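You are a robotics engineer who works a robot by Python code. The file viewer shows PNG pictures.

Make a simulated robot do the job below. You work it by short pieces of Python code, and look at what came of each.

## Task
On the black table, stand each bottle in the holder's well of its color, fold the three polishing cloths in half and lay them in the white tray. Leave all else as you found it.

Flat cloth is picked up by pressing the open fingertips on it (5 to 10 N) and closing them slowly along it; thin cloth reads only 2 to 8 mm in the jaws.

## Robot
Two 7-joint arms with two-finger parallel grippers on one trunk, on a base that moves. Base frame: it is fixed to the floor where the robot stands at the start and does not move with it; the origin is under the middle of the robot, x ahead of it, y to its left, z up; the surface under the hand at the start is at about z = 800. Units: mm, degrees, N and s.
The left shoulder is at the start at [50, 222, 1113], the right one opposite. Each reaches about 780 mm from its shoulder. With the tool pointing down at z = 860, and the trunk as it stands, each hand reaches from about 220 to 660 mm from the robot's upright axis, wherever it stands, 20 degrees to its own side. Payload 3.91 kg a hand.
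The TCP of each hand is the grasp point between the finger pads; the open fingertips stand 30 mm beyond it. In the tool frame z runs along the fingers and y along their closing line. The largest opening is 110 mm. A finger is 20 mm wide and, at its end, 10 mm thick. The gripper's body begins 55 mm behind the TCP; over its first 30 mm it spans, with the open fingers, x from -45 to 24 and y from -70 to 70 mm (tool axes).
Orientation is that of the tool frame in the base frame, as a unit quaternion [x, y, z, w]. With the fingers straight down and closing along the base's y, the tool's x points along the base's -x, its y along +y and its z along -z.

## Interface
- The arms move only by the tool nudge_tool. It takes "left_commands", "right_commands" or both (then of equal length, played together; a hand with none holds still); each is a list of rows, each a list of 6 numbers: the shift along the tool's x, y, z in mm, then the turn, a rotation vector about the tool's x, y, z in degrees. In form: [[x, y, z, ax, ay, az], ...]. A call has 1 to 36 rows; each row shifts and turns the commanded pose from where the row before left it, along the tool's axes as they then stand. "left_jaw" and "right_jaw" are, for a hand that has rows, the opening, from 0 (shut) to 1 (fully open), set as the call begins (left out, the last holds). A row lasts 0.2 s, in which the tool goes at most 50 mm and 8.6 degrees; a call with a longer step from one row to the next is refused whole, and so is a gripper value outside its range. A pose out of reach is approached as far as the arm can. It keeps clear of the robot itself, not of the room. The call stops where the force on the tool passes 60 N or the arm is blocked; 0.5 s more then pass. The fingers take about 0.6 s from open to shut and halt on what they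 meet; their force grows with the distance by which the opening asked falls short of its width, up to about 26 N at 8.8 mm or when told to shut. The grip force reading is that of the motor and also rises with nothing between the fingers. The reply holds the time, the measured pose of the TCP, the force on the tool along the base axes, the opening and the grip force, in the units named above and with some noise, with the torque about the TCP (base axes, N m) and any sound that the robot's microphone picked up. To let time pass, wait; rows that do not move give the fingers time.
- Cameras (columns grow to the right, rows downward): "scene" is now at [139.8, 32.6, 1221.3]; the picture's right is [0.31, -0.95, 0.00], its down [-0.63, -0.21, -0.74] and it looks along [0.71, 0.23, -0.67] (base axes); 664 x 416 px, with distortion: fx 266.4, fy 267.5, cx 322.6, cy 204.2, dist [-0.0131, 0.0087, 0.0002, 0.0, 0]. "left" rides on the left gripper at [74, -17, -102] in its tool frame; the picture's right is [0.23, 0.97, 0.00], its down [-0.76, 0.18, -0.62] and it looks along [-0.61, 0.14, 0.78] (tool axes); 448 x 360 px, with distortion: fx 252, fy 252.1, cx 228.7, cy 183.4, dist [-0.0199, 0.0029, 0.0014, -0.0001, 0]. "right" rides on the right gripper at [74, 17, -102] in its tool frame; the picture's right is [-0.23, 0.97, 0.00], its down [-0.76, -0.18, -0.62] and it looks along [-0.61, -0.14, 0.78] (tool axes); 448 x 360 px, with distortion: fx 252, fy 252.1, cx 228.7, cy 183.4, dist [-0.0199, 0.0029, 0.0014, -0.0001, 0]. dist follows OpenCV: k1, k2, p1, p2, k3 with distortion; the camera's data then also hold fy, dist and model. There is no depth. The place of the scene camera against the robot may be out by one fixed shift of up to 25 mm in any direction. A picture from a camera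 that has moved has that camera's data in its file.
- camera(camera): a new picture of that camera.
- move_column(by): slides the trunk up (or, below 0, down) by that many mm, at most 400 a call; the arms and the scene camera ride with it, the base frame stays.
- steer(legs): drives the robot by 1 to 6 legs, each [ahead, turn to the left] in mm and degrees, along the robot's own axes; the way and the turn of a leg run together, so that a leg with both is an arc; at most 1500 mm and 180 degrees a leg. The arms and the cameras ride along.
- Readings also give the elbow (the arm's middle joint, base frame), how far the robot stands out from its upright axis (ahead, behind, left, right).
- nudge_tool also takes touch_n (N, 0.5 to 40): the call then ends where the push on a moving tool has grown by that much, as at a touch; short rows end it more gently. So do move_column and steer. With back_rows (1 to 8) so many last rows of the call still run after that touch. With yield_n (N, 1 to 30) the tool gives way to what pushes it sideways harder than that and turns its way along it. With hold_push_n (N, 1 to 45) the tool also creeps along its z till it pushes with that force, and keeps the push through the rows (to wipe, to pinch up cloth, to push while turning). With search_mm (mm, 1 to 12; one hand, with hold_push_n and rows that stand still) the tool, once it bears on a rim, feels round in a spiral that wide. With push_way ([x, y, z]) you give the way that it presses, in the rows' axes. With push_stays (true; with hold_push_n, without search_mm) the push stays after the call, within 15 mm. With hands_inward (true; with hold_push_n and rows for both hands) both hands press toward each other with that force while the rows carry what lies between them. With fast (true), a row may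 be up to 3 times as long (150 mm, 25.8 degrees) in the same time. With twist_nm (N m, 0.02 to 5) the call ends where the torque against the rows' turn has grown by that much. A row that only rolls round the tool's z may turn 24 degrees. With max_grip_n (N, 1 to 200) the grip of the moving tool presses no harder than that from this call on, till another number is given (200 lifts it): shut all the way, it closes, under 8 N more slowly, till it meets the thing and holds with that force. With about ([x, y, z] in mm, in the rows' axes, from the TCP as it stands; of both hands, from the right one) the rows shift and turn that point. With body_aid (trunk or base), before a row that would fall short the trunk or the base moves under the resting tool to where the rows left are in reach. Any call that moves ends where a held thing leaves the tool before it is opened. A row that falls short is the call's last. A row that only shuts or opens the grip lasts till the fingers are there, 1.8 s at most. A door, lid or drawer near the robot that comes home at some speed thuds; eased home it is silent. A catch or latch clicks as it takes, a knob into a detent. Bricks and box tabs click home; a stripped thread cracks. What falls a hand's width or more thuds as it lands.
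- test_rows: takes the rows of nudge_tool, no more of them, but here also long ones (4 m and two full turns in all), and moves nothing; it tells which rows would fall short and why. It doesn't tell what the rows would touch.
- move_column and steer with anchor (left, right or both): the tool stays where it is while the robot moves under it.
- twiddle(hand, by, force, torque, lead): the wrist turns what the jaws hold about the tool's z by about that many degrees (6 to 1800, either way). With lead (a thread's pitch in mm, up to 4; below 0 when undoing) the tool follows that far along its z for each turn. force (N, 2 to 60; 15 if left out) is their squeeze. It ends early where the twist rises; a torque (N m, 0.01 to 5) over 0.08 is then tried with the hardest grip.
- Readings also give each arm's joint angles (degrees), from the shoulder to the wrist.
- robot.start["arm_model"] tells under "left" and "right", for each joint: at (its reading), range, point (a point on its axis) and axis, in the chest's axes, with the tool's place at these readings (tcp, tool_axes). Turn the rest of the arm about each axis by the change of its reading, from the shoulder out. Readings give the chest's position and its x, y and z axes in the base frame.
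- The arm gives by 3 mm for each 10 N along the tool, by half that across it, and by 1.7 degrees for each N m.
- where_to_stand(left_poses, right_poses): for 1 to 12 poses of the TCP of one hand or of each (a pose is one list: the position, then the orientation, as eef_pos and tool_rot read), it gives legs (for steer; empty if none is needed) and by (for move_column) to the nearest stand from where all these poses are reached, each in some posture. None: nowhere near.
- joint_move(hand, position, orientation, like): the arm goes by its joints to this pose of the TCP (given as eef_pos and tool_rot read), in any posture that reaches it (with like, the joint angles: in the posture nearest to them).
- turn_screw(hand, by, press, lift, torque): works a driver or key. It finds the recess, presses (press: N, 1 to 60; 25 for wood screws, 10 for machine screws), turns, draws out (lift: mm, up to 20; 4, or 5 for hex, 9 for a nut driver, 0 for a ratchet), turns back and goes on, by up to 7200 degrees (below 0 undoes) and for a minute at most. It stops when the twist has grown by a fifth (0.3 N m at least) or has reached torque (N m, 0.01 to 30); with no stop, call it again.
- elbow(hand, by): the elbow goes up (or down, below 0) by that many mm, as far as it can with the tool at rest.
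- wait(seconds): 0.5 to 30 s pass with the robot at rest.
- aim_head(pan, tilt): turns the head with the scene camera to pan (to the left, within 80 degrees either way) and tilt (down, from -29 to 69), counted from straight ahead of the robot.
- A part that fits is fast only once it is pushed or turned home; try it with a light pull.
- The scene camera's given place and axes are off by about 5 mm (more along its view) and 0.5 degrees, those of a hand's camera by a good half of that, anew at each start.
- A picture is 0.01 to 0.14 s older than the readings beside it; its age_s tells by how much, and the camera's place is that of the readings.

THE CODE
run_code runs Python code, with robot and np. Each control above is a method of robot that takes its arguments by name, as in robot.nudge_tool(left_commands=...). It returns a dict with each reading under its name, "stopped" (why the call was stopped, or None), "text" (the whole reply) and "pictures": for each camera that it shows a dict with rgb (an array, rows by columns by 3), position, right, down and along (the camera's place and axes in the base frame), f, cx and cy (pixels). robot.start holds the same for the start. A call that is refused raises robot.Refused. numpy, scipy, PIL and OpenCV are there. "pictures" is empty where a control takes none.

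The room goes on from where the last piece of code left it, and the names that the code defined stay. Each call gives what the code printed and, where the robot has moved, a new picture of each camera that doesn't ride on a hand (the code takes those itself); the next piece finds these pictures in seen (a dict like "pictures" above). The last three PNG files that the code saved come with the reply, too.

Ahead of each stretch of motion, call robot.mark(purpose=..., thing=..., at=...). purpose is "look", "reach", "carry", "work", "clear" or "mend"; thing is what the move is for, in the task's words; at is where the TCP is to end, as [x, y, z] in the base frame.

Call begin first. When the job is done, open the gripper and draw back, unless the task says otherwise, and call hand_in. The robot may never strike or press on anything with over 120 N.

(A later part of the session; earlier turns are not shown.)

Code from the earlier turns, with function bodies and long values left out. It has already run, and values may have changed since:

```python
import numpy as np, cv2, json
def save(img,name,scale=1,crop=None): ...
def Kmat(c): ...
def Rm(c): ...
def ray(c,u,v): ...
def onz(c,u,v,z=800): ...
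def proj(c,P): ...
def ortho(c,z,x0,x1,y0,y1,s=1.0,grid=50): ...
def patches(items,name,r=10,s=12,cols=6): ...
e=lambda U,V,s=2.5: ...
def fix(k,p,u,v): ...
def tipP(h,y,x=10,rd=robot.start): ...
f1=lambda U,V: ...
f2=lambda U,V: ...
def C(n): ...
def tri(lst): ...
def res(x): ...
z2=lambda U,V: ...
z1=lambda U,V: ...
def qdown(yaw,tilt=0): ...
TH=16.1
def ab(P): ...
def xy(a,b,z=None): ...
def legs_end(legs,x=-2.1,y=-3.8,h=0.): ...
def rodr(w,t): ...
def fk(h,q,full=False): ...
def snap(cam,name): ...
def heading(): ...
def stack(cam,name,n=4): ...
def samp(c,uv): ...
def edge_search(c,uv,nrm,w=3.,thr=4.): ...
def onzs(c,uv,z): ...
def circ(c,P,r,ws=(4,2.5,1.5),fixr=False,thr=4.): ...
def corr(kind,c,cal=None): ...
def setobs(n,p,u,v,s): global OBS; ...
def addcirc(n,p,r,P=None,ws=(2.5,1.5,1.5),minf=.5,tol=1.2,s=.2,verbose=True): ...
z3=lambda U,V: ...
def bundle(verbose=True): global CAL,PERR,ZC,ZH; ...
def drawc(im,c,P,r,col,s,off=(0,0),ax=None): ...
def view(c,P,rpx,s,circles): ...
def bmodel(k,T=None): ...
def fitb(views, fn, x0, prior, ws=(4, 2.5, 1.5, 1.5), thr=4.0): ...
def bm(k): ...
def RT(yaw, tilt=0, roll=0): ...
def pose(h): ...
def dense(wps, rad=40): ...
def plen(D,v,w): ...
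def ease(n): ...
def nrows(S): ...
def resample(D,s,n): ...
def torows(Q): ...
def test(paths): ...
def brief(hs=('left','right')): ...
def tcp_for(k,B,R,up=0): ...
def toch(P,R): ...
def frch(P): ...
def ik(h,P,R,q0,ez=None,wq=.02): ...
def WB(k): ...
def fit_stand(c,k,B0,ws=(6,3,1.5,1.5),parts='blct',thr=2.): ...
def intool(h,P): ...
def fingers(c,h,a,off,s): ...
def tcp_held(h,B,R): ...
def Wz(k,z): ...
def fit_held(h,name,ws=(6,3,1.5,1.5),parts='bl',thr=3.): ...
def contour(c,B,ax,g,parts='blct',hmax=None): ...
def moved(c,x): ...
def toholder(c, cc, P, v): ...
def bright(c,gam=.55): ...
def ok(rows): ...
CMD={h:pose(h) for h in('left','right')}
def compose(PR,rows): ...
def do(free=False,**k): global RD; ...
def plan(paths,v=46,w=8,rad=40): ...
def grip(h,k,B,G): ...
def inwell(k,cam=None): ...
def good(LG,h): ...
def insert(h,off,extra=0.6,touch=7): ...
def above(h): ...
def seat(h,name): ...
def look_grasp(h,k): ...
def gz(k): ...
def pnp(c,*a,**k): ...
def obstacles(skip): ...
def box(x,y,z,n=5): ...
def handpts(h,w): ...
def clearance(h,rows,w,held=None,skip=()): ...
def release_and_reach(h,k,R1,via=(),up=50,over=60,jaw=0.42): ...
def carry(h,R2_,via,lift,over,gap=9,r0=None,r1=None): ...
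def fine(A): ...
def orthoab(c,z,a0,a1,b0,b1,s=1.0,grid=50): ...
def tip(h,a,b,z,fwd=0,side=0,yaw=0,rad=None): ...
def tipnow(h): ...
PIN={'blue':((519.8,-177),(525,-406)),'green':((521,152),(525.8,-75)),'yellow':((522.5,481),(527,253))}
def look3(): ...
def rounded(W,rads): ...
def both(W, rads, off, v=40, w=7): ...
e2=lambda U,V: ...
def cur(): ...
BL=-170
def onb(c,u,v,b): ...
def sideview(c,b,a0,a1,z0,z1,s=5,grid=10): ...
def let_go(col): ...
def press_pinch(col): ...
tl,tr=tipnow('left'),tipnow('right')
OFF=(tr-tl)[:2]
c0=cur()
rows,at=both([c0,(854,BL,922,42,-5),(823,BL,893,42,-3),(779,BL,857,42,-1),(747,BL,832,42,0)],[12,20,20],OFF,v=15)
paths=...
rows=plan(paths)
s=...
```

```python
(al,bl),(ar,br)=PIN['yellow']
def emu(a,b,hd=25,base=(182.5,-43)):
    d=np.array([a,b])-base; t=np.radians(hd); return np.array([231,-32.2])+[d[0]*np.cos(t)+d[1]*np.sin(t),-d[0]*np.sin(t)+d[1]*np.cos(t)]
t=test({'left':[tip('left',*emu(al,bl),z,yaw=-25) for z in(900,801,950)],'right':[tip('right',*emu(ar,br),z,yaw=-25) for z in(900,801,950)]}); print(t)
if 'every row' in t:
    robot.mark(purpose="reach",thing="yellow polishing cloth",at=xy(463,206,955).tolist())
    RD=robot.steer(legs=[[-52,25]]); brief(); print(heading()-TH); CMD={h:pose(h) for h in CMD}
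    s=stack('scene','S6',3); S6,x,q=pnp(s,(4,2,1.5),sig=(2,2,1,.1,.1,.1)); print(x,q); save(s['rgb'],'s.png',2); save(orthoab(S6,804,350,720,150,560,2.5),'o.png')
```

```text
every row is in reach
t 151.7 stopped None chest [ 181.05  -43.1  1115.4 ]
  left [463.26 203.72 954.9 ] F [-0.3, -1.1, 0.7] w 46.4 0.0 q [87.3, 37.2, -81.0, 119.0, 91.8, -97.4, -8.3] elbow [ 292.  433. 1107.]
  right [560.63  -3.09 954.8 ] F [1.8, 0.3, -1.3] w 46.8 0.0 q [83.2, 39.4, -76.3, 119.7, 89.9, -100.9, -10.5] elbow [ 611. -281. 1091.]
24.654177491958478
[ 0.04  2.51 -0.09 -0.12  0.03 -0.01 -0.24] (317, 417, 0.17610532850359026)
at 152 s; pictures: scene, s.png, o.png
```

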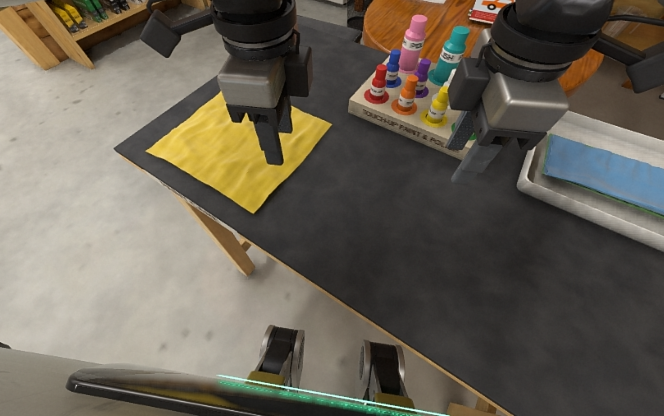

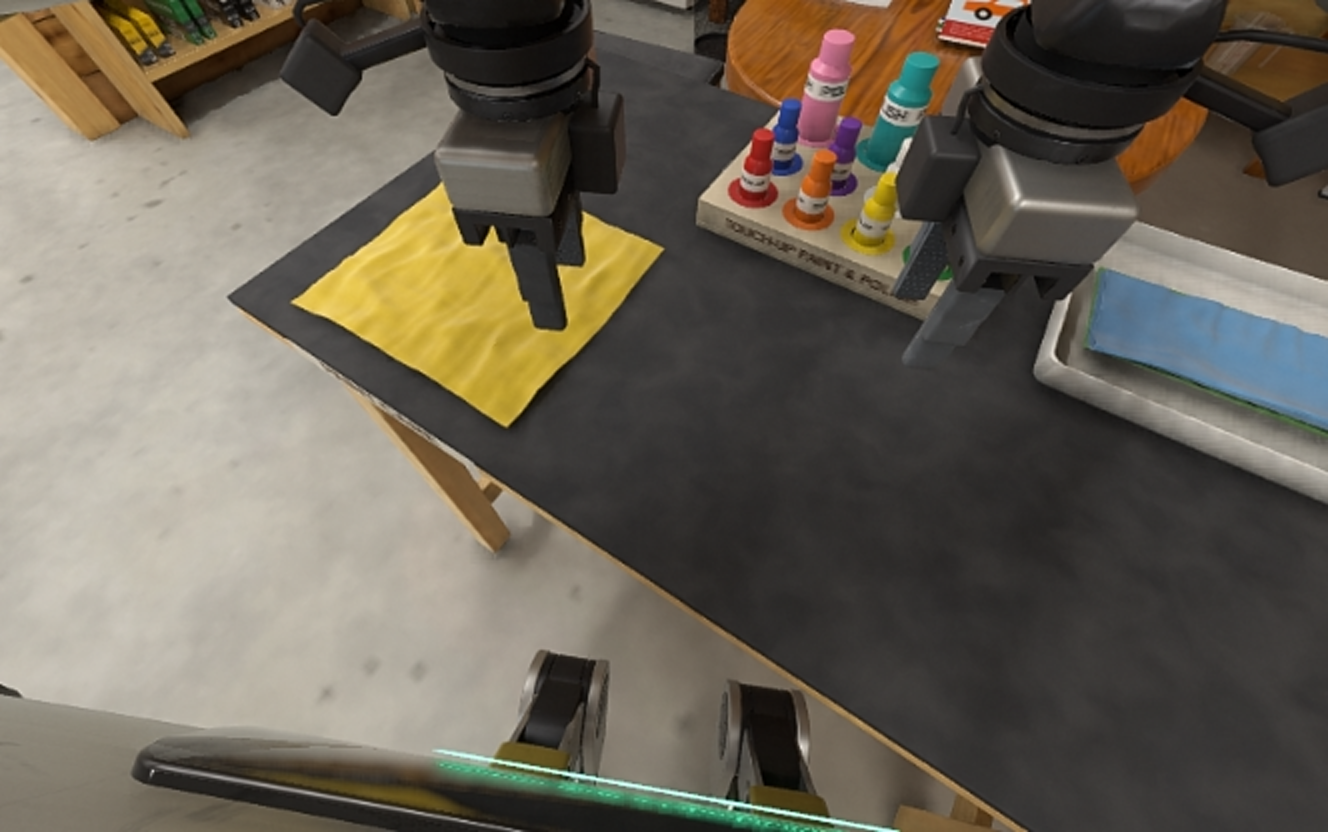

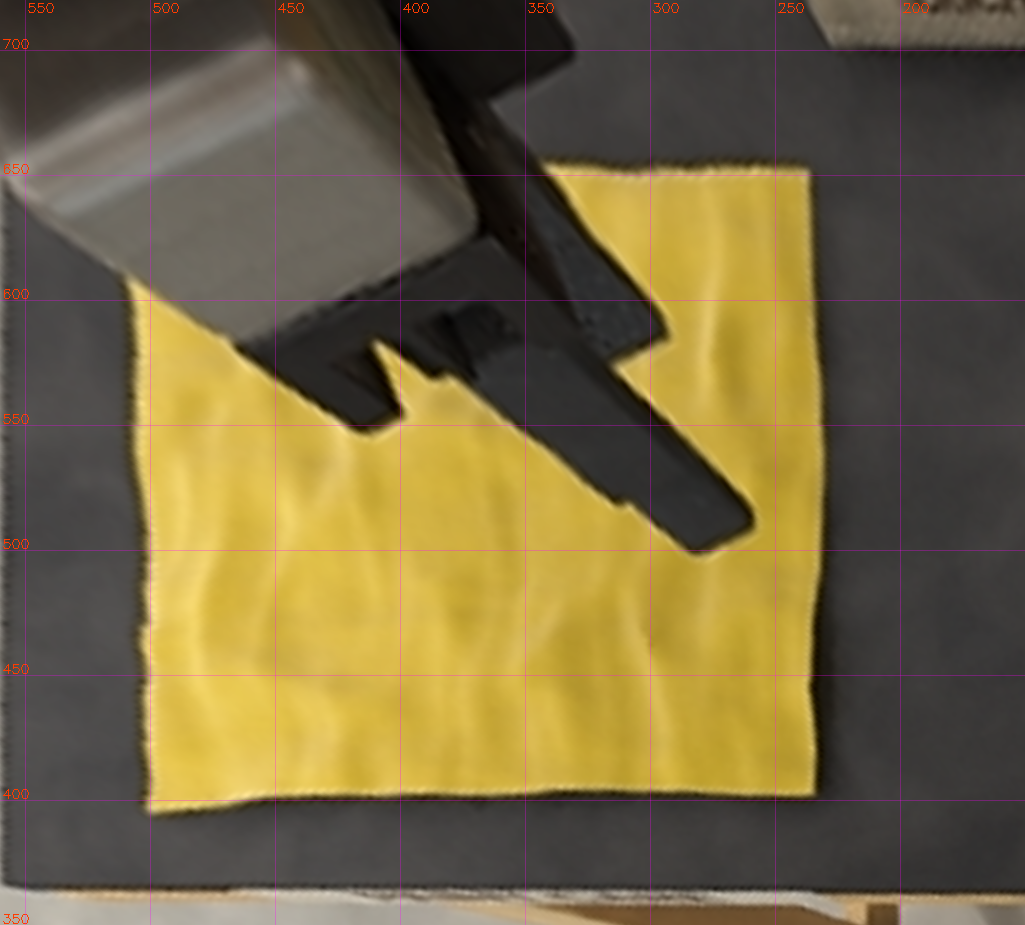

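```python
paths={'left':[tip('left',al,bl,875,rad=45),tip('left',al,bl,808)],'right':[tip('right',ar,br,875,rad=45),tip('right',ar,br,808)]}
rows=plan(paths)
if ok(rows):
    robot.mark(purpose="reach",thing="yellow polishing cloth",at=paths['left'][-1][0].tolist()); do(free=True,**rows)
    tl,tr=tipnow('left'),tipnow('right'); print(tl,tr)
    if not RD['stopped'] and np.abs(tl[:2]-[al,bl]).max()<3 and np.abs(tr[:2]-[ar,br]).max()<3: press_pinch('yellow')
    l,r,s=look3()
```

```text
9 rows: every row is in reach
t 154.1 stopped None chest [ 181.02  -43.19 1114.9 ]
  left [521.88 481.46 837.8 ] F [0.1, -0.5, 0.0] w 46.4 0.0 q [76.4, 47.9, -84.4, 71.3, 82.9, -82.6, -91.3] elbow [ 237.  455. 1066.]
  right [526.63 253.4  838.  ] F [1.3, 0.5, 0.0] w 46.8 0.1 q [75.7, -12.0, -87.5, 59.5, 75.2, -87.7, 5.7] elbow [ 538.  -35. 1045.]
  > left joints allow a turn about the tool's z of: [80.0, -260.0]
  > right joints allow a turn about the tool's z of: [170.0, -180.0]
   measured-commanded [-0.61  0.45 -0.2 ] [-0.23 -0.12 -0.16]
   measured-commanded [-0.38  0.4   0.  ] [-0.02  0.16 -0.41]
[522.  481.4 807.8] [526.61 253.31 808.  ]
t 155.3 stopped None chest [ 180.26  -44.02 1115.2 ]
  left [522.5  481.07 831.6 ] F [-0.4, -1.1, 7.1] w 46.4 0.0 q [75.6, 47.4, -84.4, 70.5, 82.5, -81.9, -91.4] elbow [ 238.  454. 1063.]
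  right [526.47 253.23 831.6 ] F [1.5, -1.0, 8.0] w 46.8 0.1 q [74.9, -12.2, -87.7, 58.8, 74.6, -87.1, 5.8] elbow [ 537.  -34. 1041.]
  > left joints allow a turn about the tool's z of: [80.0, -260.0]
  > right joints allow a turn about the tool's z of: [170.0, -170.0]
[522.55 481.11 801.6 ] [526.56 253.22 801.6 ]
t 161.7 stopped None chest [ 180.48  -43.98 1114.9 ]
  left [522.97 480.52 831.5 ] F [1.5, -0.7, 7.3] w 2.5 10.1 q [75.5, 47.6, -84.2, 71.1, 82.1, -81.7, -91.0] elbow [ 237.  454. 1063.]
  right [526.38 253.26 831.7 ] F [2.2, -0.4, 6.4] w 2.9 8.7 q [74.8, -11.9, -87.6, 59.4, 74.2, -87.0, 5.9] elbow [ 538.  -34. 1041.]
  > left joints allow a turn about the tool's z of: [80.0, -260.0]
  > right joints allow a turn about the tool's z of: [170.0, -170.0]
at 162 s; pictures: scene, h.png, s.png
```

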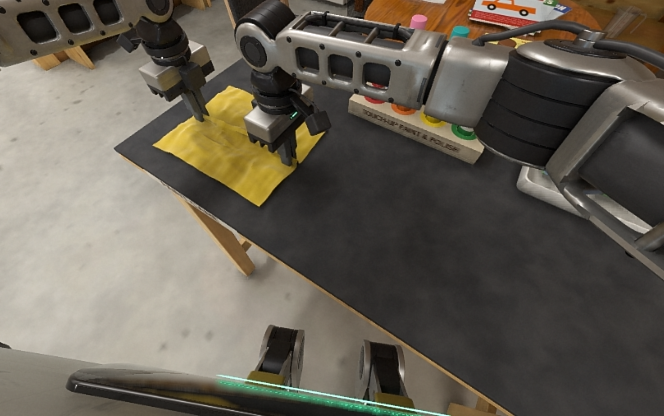

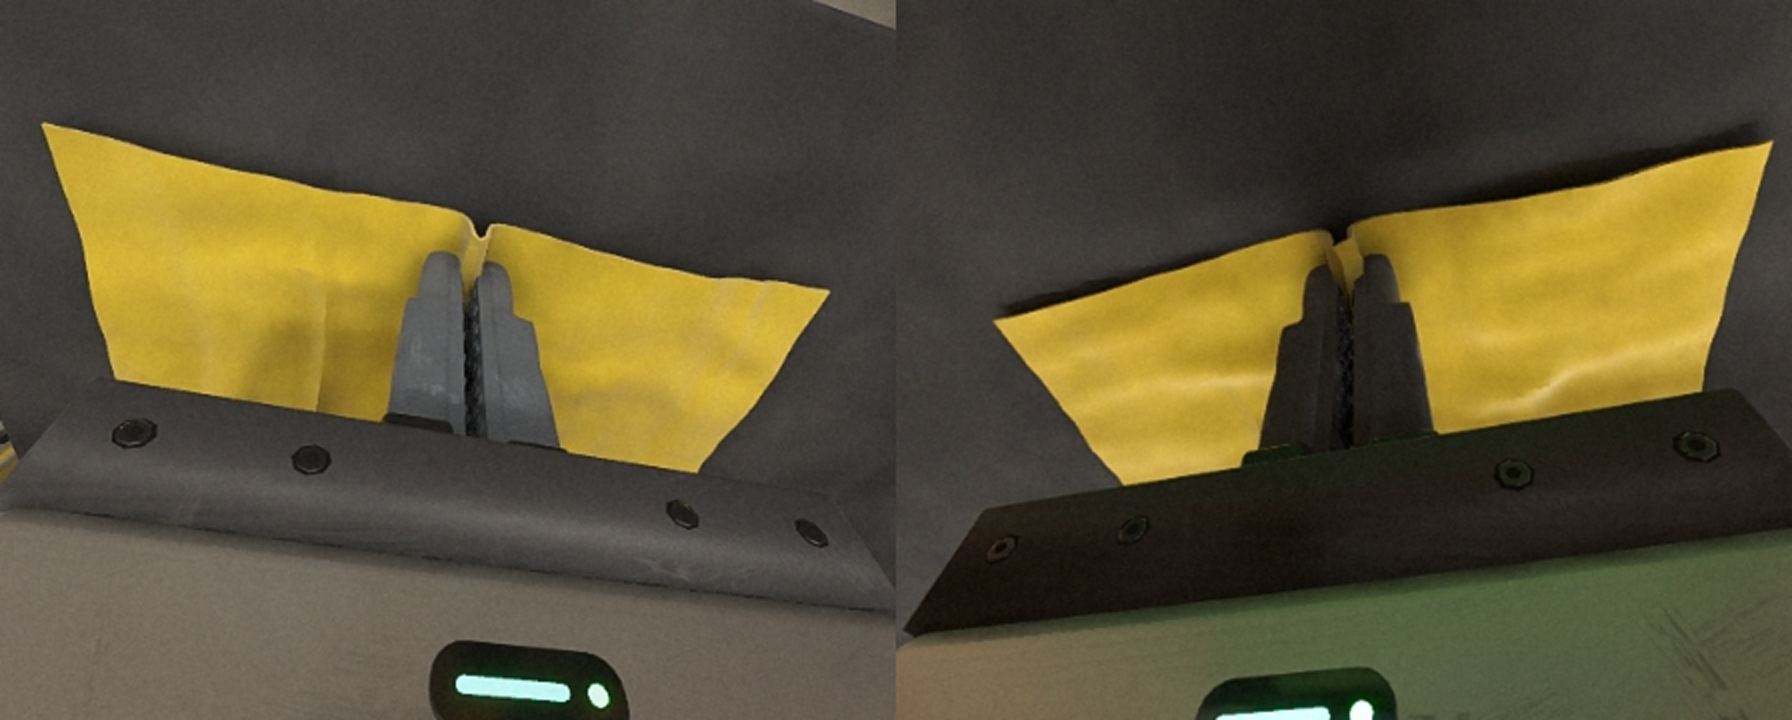

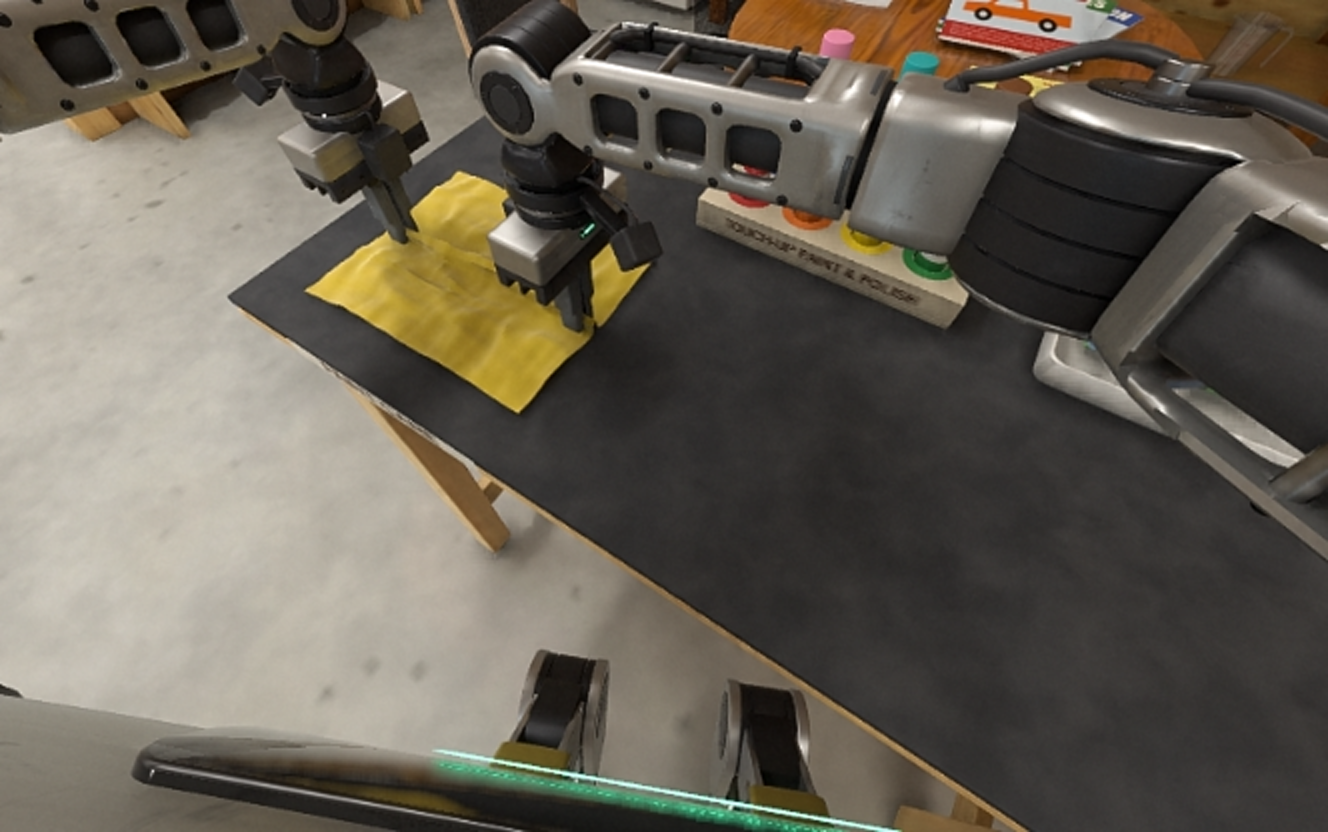

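```python
def both6(W,rads,off,v=40,w=7):
    X=rounded(W,rads); D={'left':[],'right':[]}
    for a,b,z,f,sd,yw in X:
        o=rodr(np.array([0,0,1.]),np.radians(yw))[:2,:2]@off; D['left'].append(tip('left',a,b,z,f,sd,yw)); D['right'].append(tip('right',a+o[0],b+o[1],z,f,0,yw))
    s=np.r_[0,np.cumsum(np.maximum(np.diff(plen(D['left'],v,w)),np.diff(plen(D['right'],v,w))))]; n=nrows(s[-1]); rows={}
    for h in D: Q=resample(D[h],s,n); Q[0]=CMD[h]; rows[h+'_commands']=torows(Q)
    return rows,D['left'][-1][0].tolist()
tl,tr=tipnow('left'),tipnow('right'); OFF=(tr-tl)[:2]; print(OFF)
for h in CMD: CMD[h]=(CMD[h][0]-[0,0,2],CMD[h][1])
c0=cur(); hd=heading()-TH
rows,at=both6([c0+(0,),(c0[0],c0[1],945,0,0,0),(475,205,965,0,0,hd)],[35],OFF,v=35)
if ok(rows):
    robot.mark(purpose="work",thing="yellow polishing cloth",at=at); do(free=True,**rows)
    if not RD['stopped'] and min(RD['left_gripper_width'],RD['right_gripper_width'])>1.5:
        robot.mark(purpose="carry",thing="yellow polishing cloth",at=xy(600,70,995).tolist())
        RD=robot.steer(legs=[[50,-round(hd,1)]]); brief(); print(heading()-TH); CMD={h:pose(h) for h in CMD}
    print(tipnow('left'),tipnow('right')); l,r,s=look3()
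```

```text
[   3.24 -227.24]
14 rows: every row is in reach
t 165.0 stopped None chest [ 181.05  -43.1  1115.1 ]
  left [475.26 205.98 994.  ] F [1.2, 0.3, -0.2] w 2.5 10.3 q [91.9, 35.1, -78.5, 114.3, 97.3, -101.1, -10.1] elbow [ 300.  427. 1128.]
  right [572.92  -0.19 994.9 ] F [1.2, 0.7, 0.9] w 2.5 8.4 q [91.3, 39.0, -77.5, 115.4, 97.0, -101.9, -12.7] elbow [ 613. -279. 1125.]
  > left joints allow a turn about the tool's z of: [160.0, -180.0]
  > right joints allow a turn about the tool's z of: [180.0, -160.0]
   measured-commanded [ 0.26  0.98 -1.  ] [0.61 0.23 0.06]
   measured-commanded [ 0.11 -0.05 -0.1 ] [-0.31  0.14 -0.04]
t 166.9 stopped None chest [ 229.64  -32.35 1115.1 ]
  left [601.87  69.1  994.1 ] F [1.5, -0.3, -0.6] w 2.5 10.7 q [91.9, 35.2, -78.4, 114.2, 97.3, -101.1, -10.2] elbow [ 536.  344. 1127.]
  right [ 603.01 -159.17  994.4 ] F [1.4, 1.6, 0.7] w 2.9 8.2 q [91.2, 38.9, -77.6, 115.3, 97.0, -101.9, -12.6] elbow [ 521. -428. 1125.]
-0.34034251389201486
[601.53  69.15 964.1 ] [ 602.82 -159.31  964.4 ]
at 167 s; pictures: scene, h.png, s.png
```

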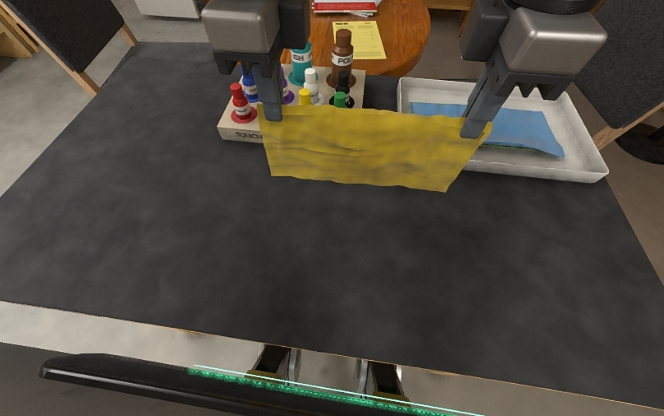

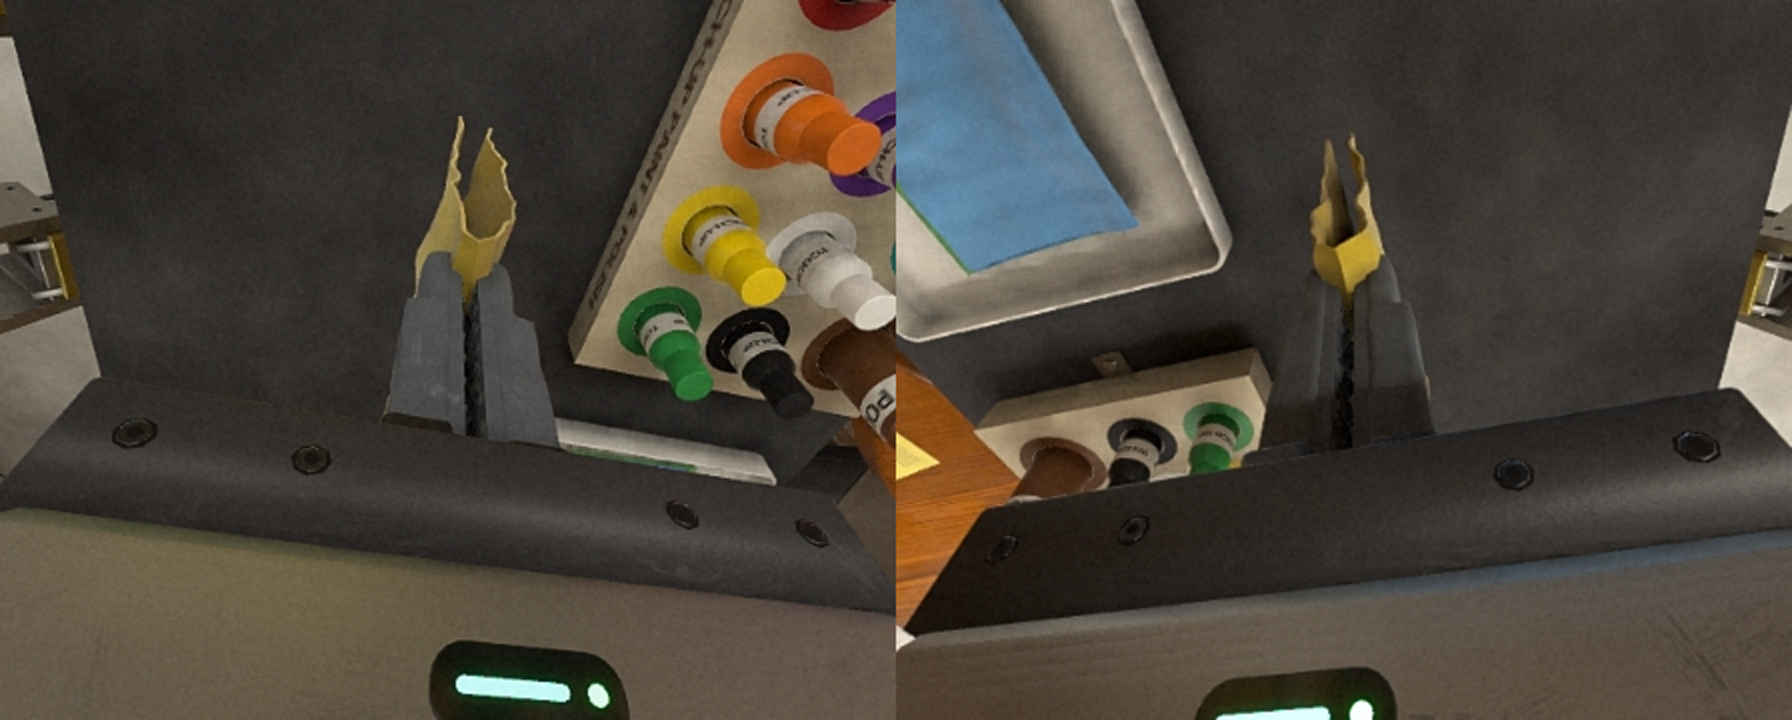

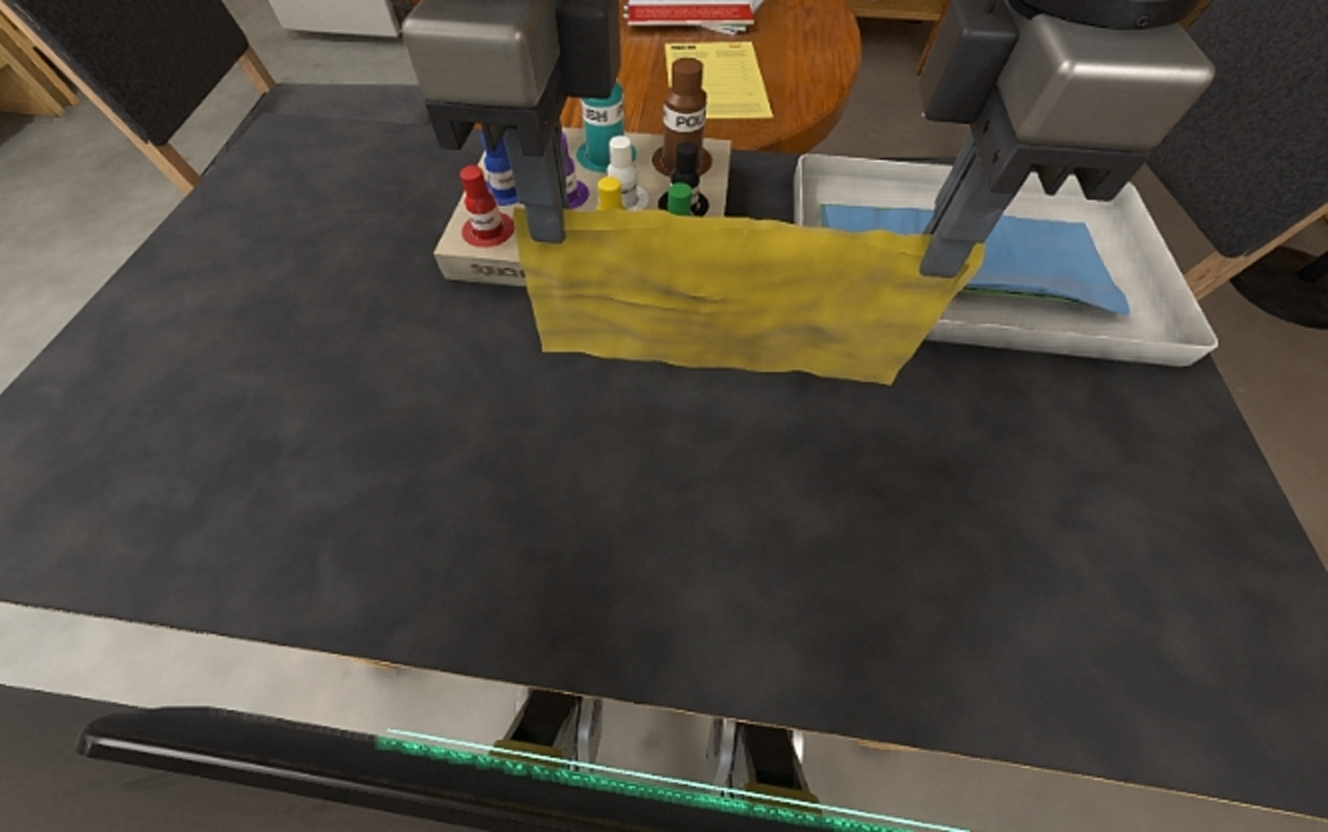

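```python
c0=cur()
rows,at=both([c0,(630,BL,980,14,0),(836,BL,980,40,-5),(856,BL,952,42,-6)],[110,25],OFF,v=35)
if ok(rows) and clearance('left',rows['left_commands'],3)>15:
    robot.mark(purpose="carry",thing="yellow polishing cloth",at=at); do(free=True,**rows); print(tipnow('left'),tipnow('right'))
    l=snap('left','Lc'); r=snap('right','Rc'); s=stack('scene','Sc',3); save(np.hstack([l['rgb'],r['rgb']]),'h.png',2)
    save(np.hstack([sideview(l,-148,740,920,780,980,4),sideview(r,-419,740,920,780,980,4)]),'p.png'); save(orthoab(s,819,670,930,-480,-100,3),'o.png')
```

```text
14 rows: every row is in reach
clearance {}
t 170.6 stopped None chest [ 229.69  -32.16 1115.3 ]
  left [ 836.2  -166.94  974.  ] F [4.4, 1.6, -2.4] w 2.5 10.2 q [92.8, -12.9, -95.3, 50.9, 58.5, -65.3, -18.9] elbow [ 566.  102. 1127.]
  right [ 839.32 -397.03  974.6 ] F [0.3, 0.6, -3.0] w 2.9 8.2 q [79.4, 59.1, -74.8, 85.8, 64.3, -58.0, -59.9] elbow [ 444. -502. 1089.]
  > left joints allow a turn about the tool's z of: [150.0, -210.0]
  > right joints allow a turn about the tool's z of: [240.0, -110.0]
   measured-commanded [ 0.17 -0.07 -0.18] [0.25 0.16 0.01]
   measured-commanded [0.15 0.21 0.3 ] [ 0.16  0.09 -0.05]
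[ 856.07 -169.99  951.73] [ 859.45 -397.07  952.36]
at 171 s; pictures: scene, h.png, p.png, o.png
```

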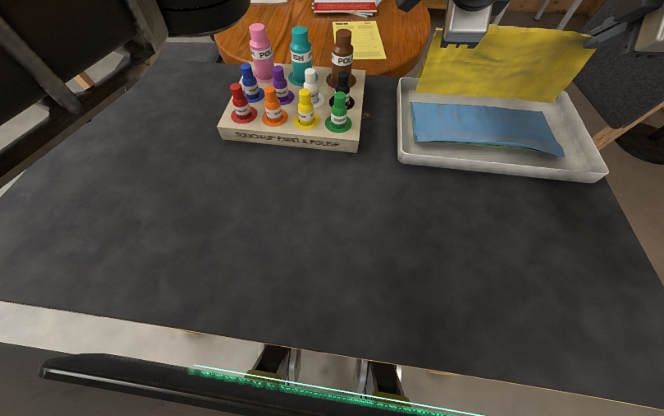

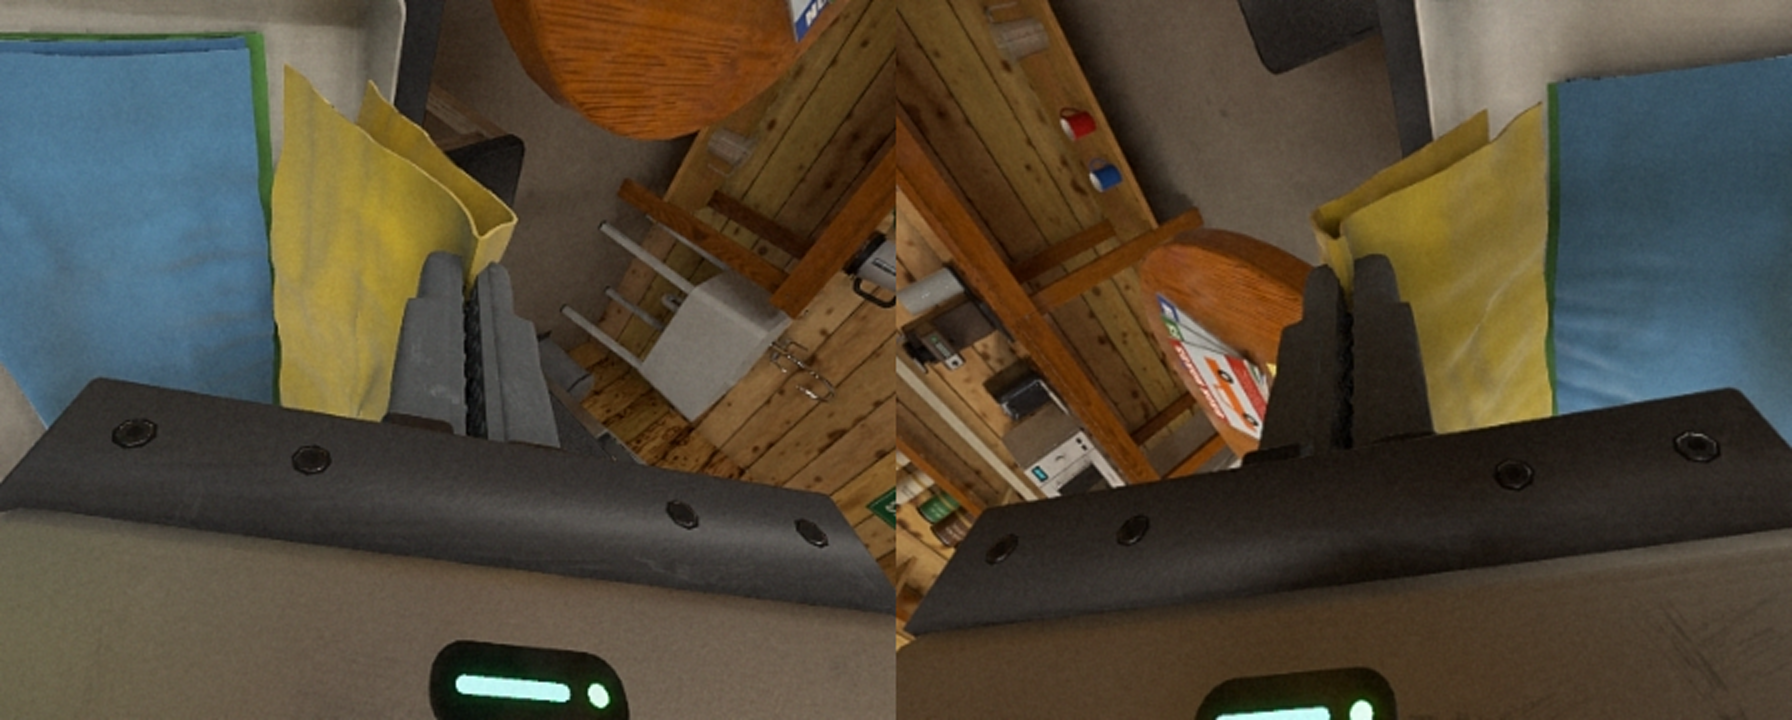

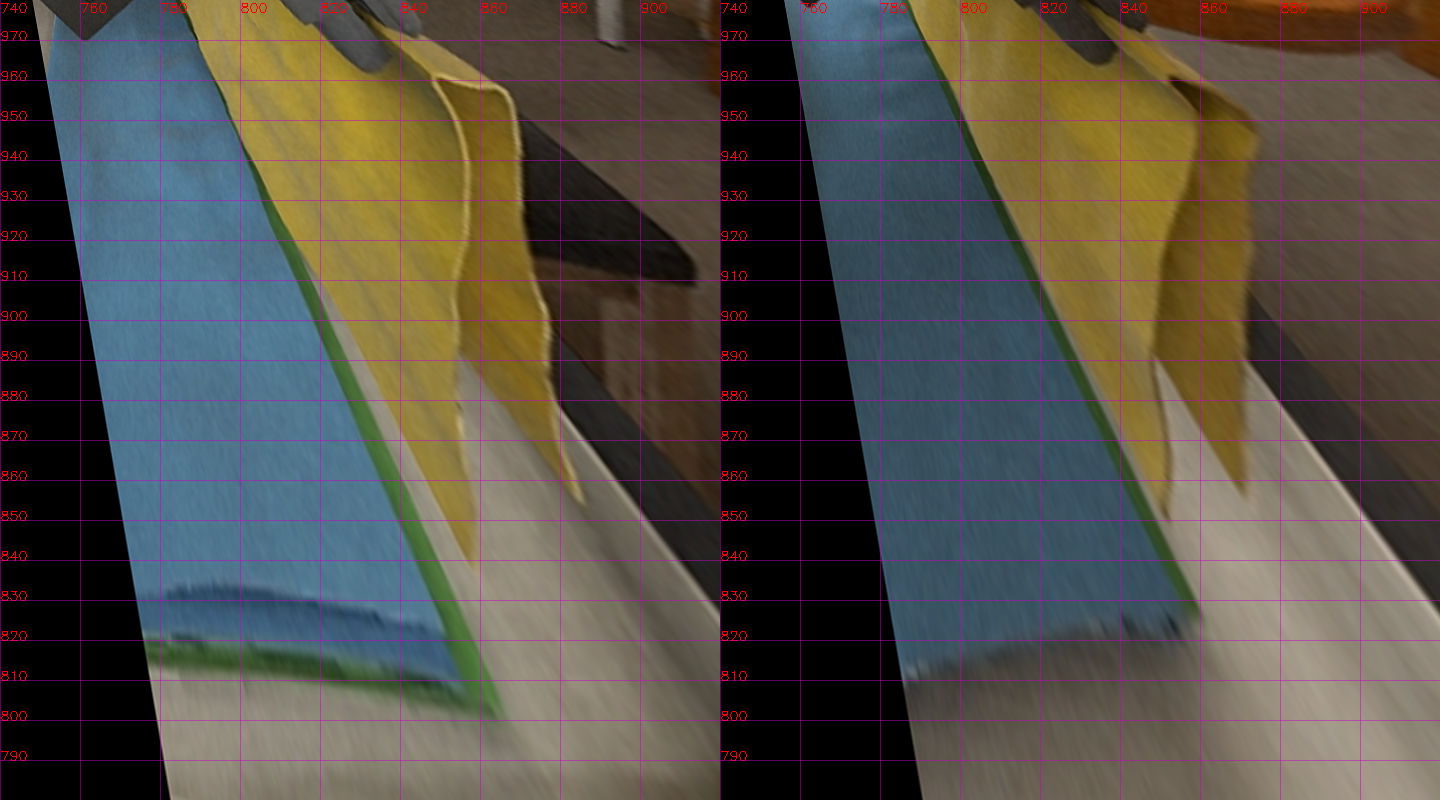

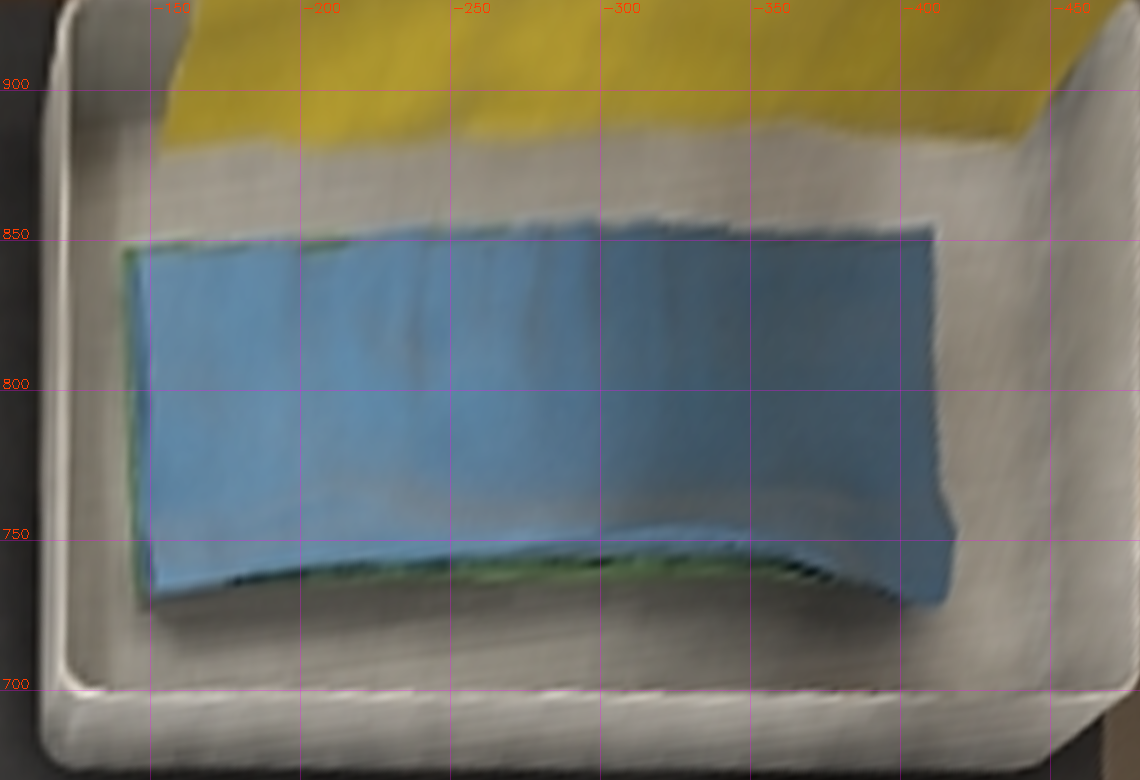

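```python
c0=cur()
rows,at=both([c0,(853,BL,926,42,-5),(822,BL,897,42,-3),(778,BL,862,42,-1),(745,BL,837,42,0)],[12,20,20],OFF,v=15)
if ok(rows):
    robot.mark(purpose="carry",thing="yellow polishing cloth",at=at); do(free=True,**rows); print(tipnow('left'),tipnow('right'))
    l=snap('left','Lc'); r=snap('right','Rc'); save(np.hstack([l['rgb'],r['rgb']]),'h.png',2)
    save(np.vstack([sideview(l,-148,700,900,780,860),sideview(r,-419,700,900,780,860)]),'p.png')
```

```text
13 rows: every row is in reach
t 174.1 stopped None chest [ 229.76  -32.28 1115.8 ]
  left [ 724.74 -170.15  859.  ] F [4.4, 1.1, -0.9] w 2.5 10.7 q [84.1, -12.2, -106.3, 73.8, 45.1, -76.2, 9.0] elbow [ 566.  106. 1081.]
  right [ 727.74 -397.4   859.3 ] F [1.0, -0.8, 0.0] w 2.5 8.7 q [62.4, 75.7, -80.9, 109.5, 44.3, -44.1, -37.8] elbow [ 361. -539. 1076.]
  > left joints allow a turn about the tool's z of: [190.0, -200.0]
  > right joints allow a turn about the tool's z of: [220.0, -140.0]
   measured-commanded [-0.19 -0.15 -0.3 ] [ 0.1  -0.17  0.02]
   measured-commanded [-0.43 -0.16  0.  ] [ 0.16  0.09 -0.05]
[ 744.77 -170.24  836.67] [ 747.87 -397.45  837.06]
at 174 s; pictures: scene, h.png, p.png
```

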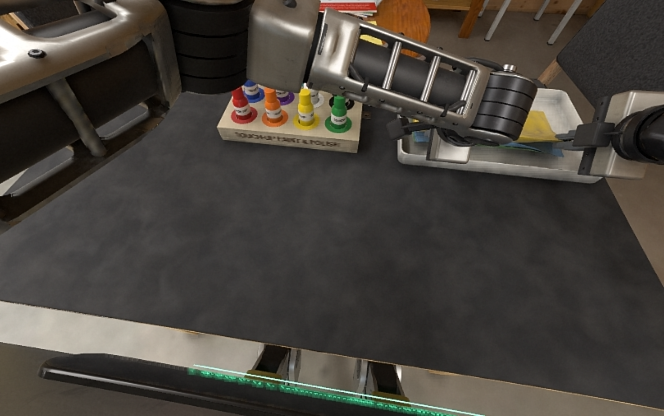

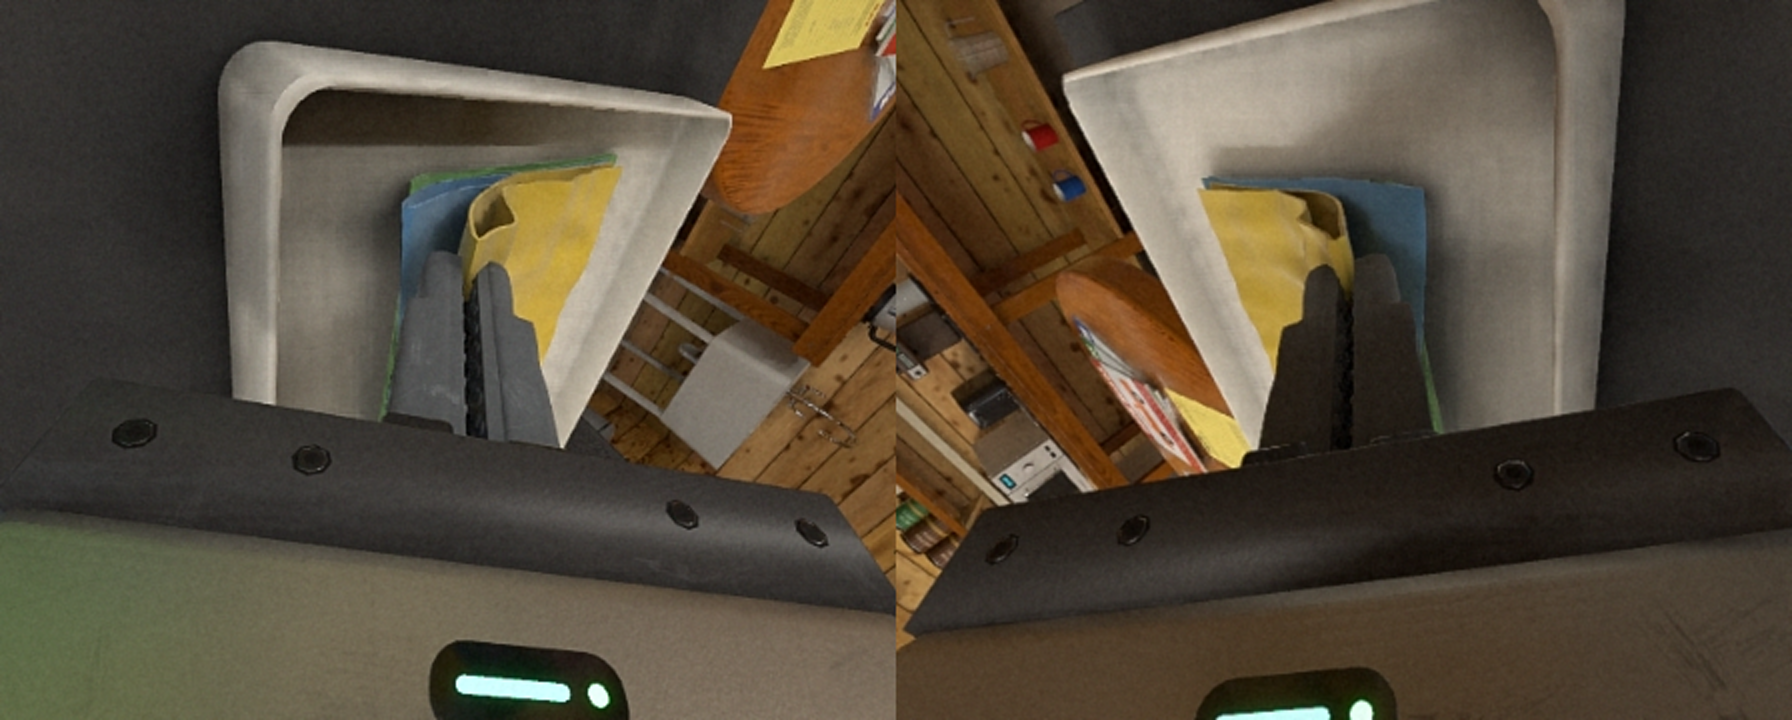

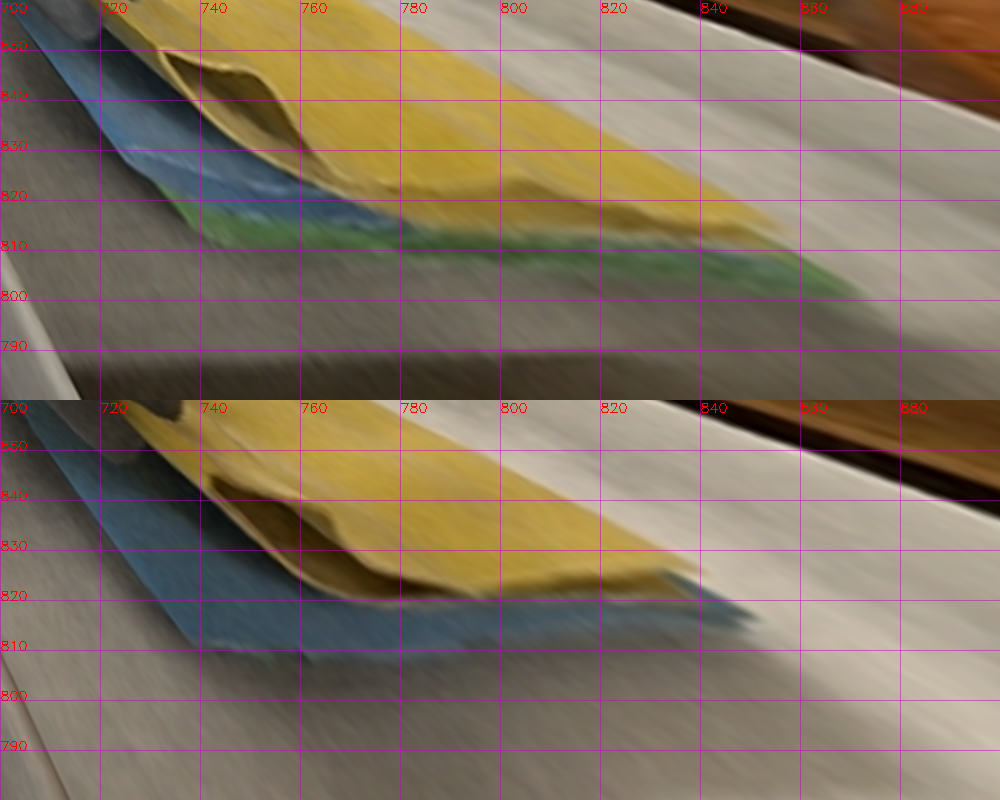

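```python
let_go('yellow')
l=stack('left','Lc',3); r=stack('right','Rc',3); save(np.hstack([l['rgb'],r['rgb']]),'h.png',2)
save(np.vstack([sideview(l,-148,700,900,780,860),sideview(r,-419,700,900,780,860)]),'p.png')
```

```text
t 175.6 stopped None chest [ 229.88  -32.21 1114.9 ]
  left [ 691.27 -169.65  896.5 ] F [3.1, 1.8, -1.1] w 19.4 0.2 q [89.5, -11.2, -104.3, 83.6, 48.9, -82.7, 13.3] elbow [ 569.  111. 1108.]
  right [ 693.5  -396.67  896.3 ] F [1.2, 0.9, 0.2] w 19.4 0.1 q [65.7, 83.3, -80.2, 119.4, 47.8, -47.9, -38.1] elbow [ 328. -548. 1096.]
  > left joints allow a turn about the tool's z of: [190.0, -200.0]
  > right joints allow a turn about the tool's z of: [210.0, -130.0]
   measured-commanded [-0.14  0.35  0.17] [-0.04 -0.14 -0.11]
   measured-commanded [-0.95  0.6  -0.11] [ 0.08  0.05 -0.02]
at 176 s; pictures: scene, h.png, p.png
```

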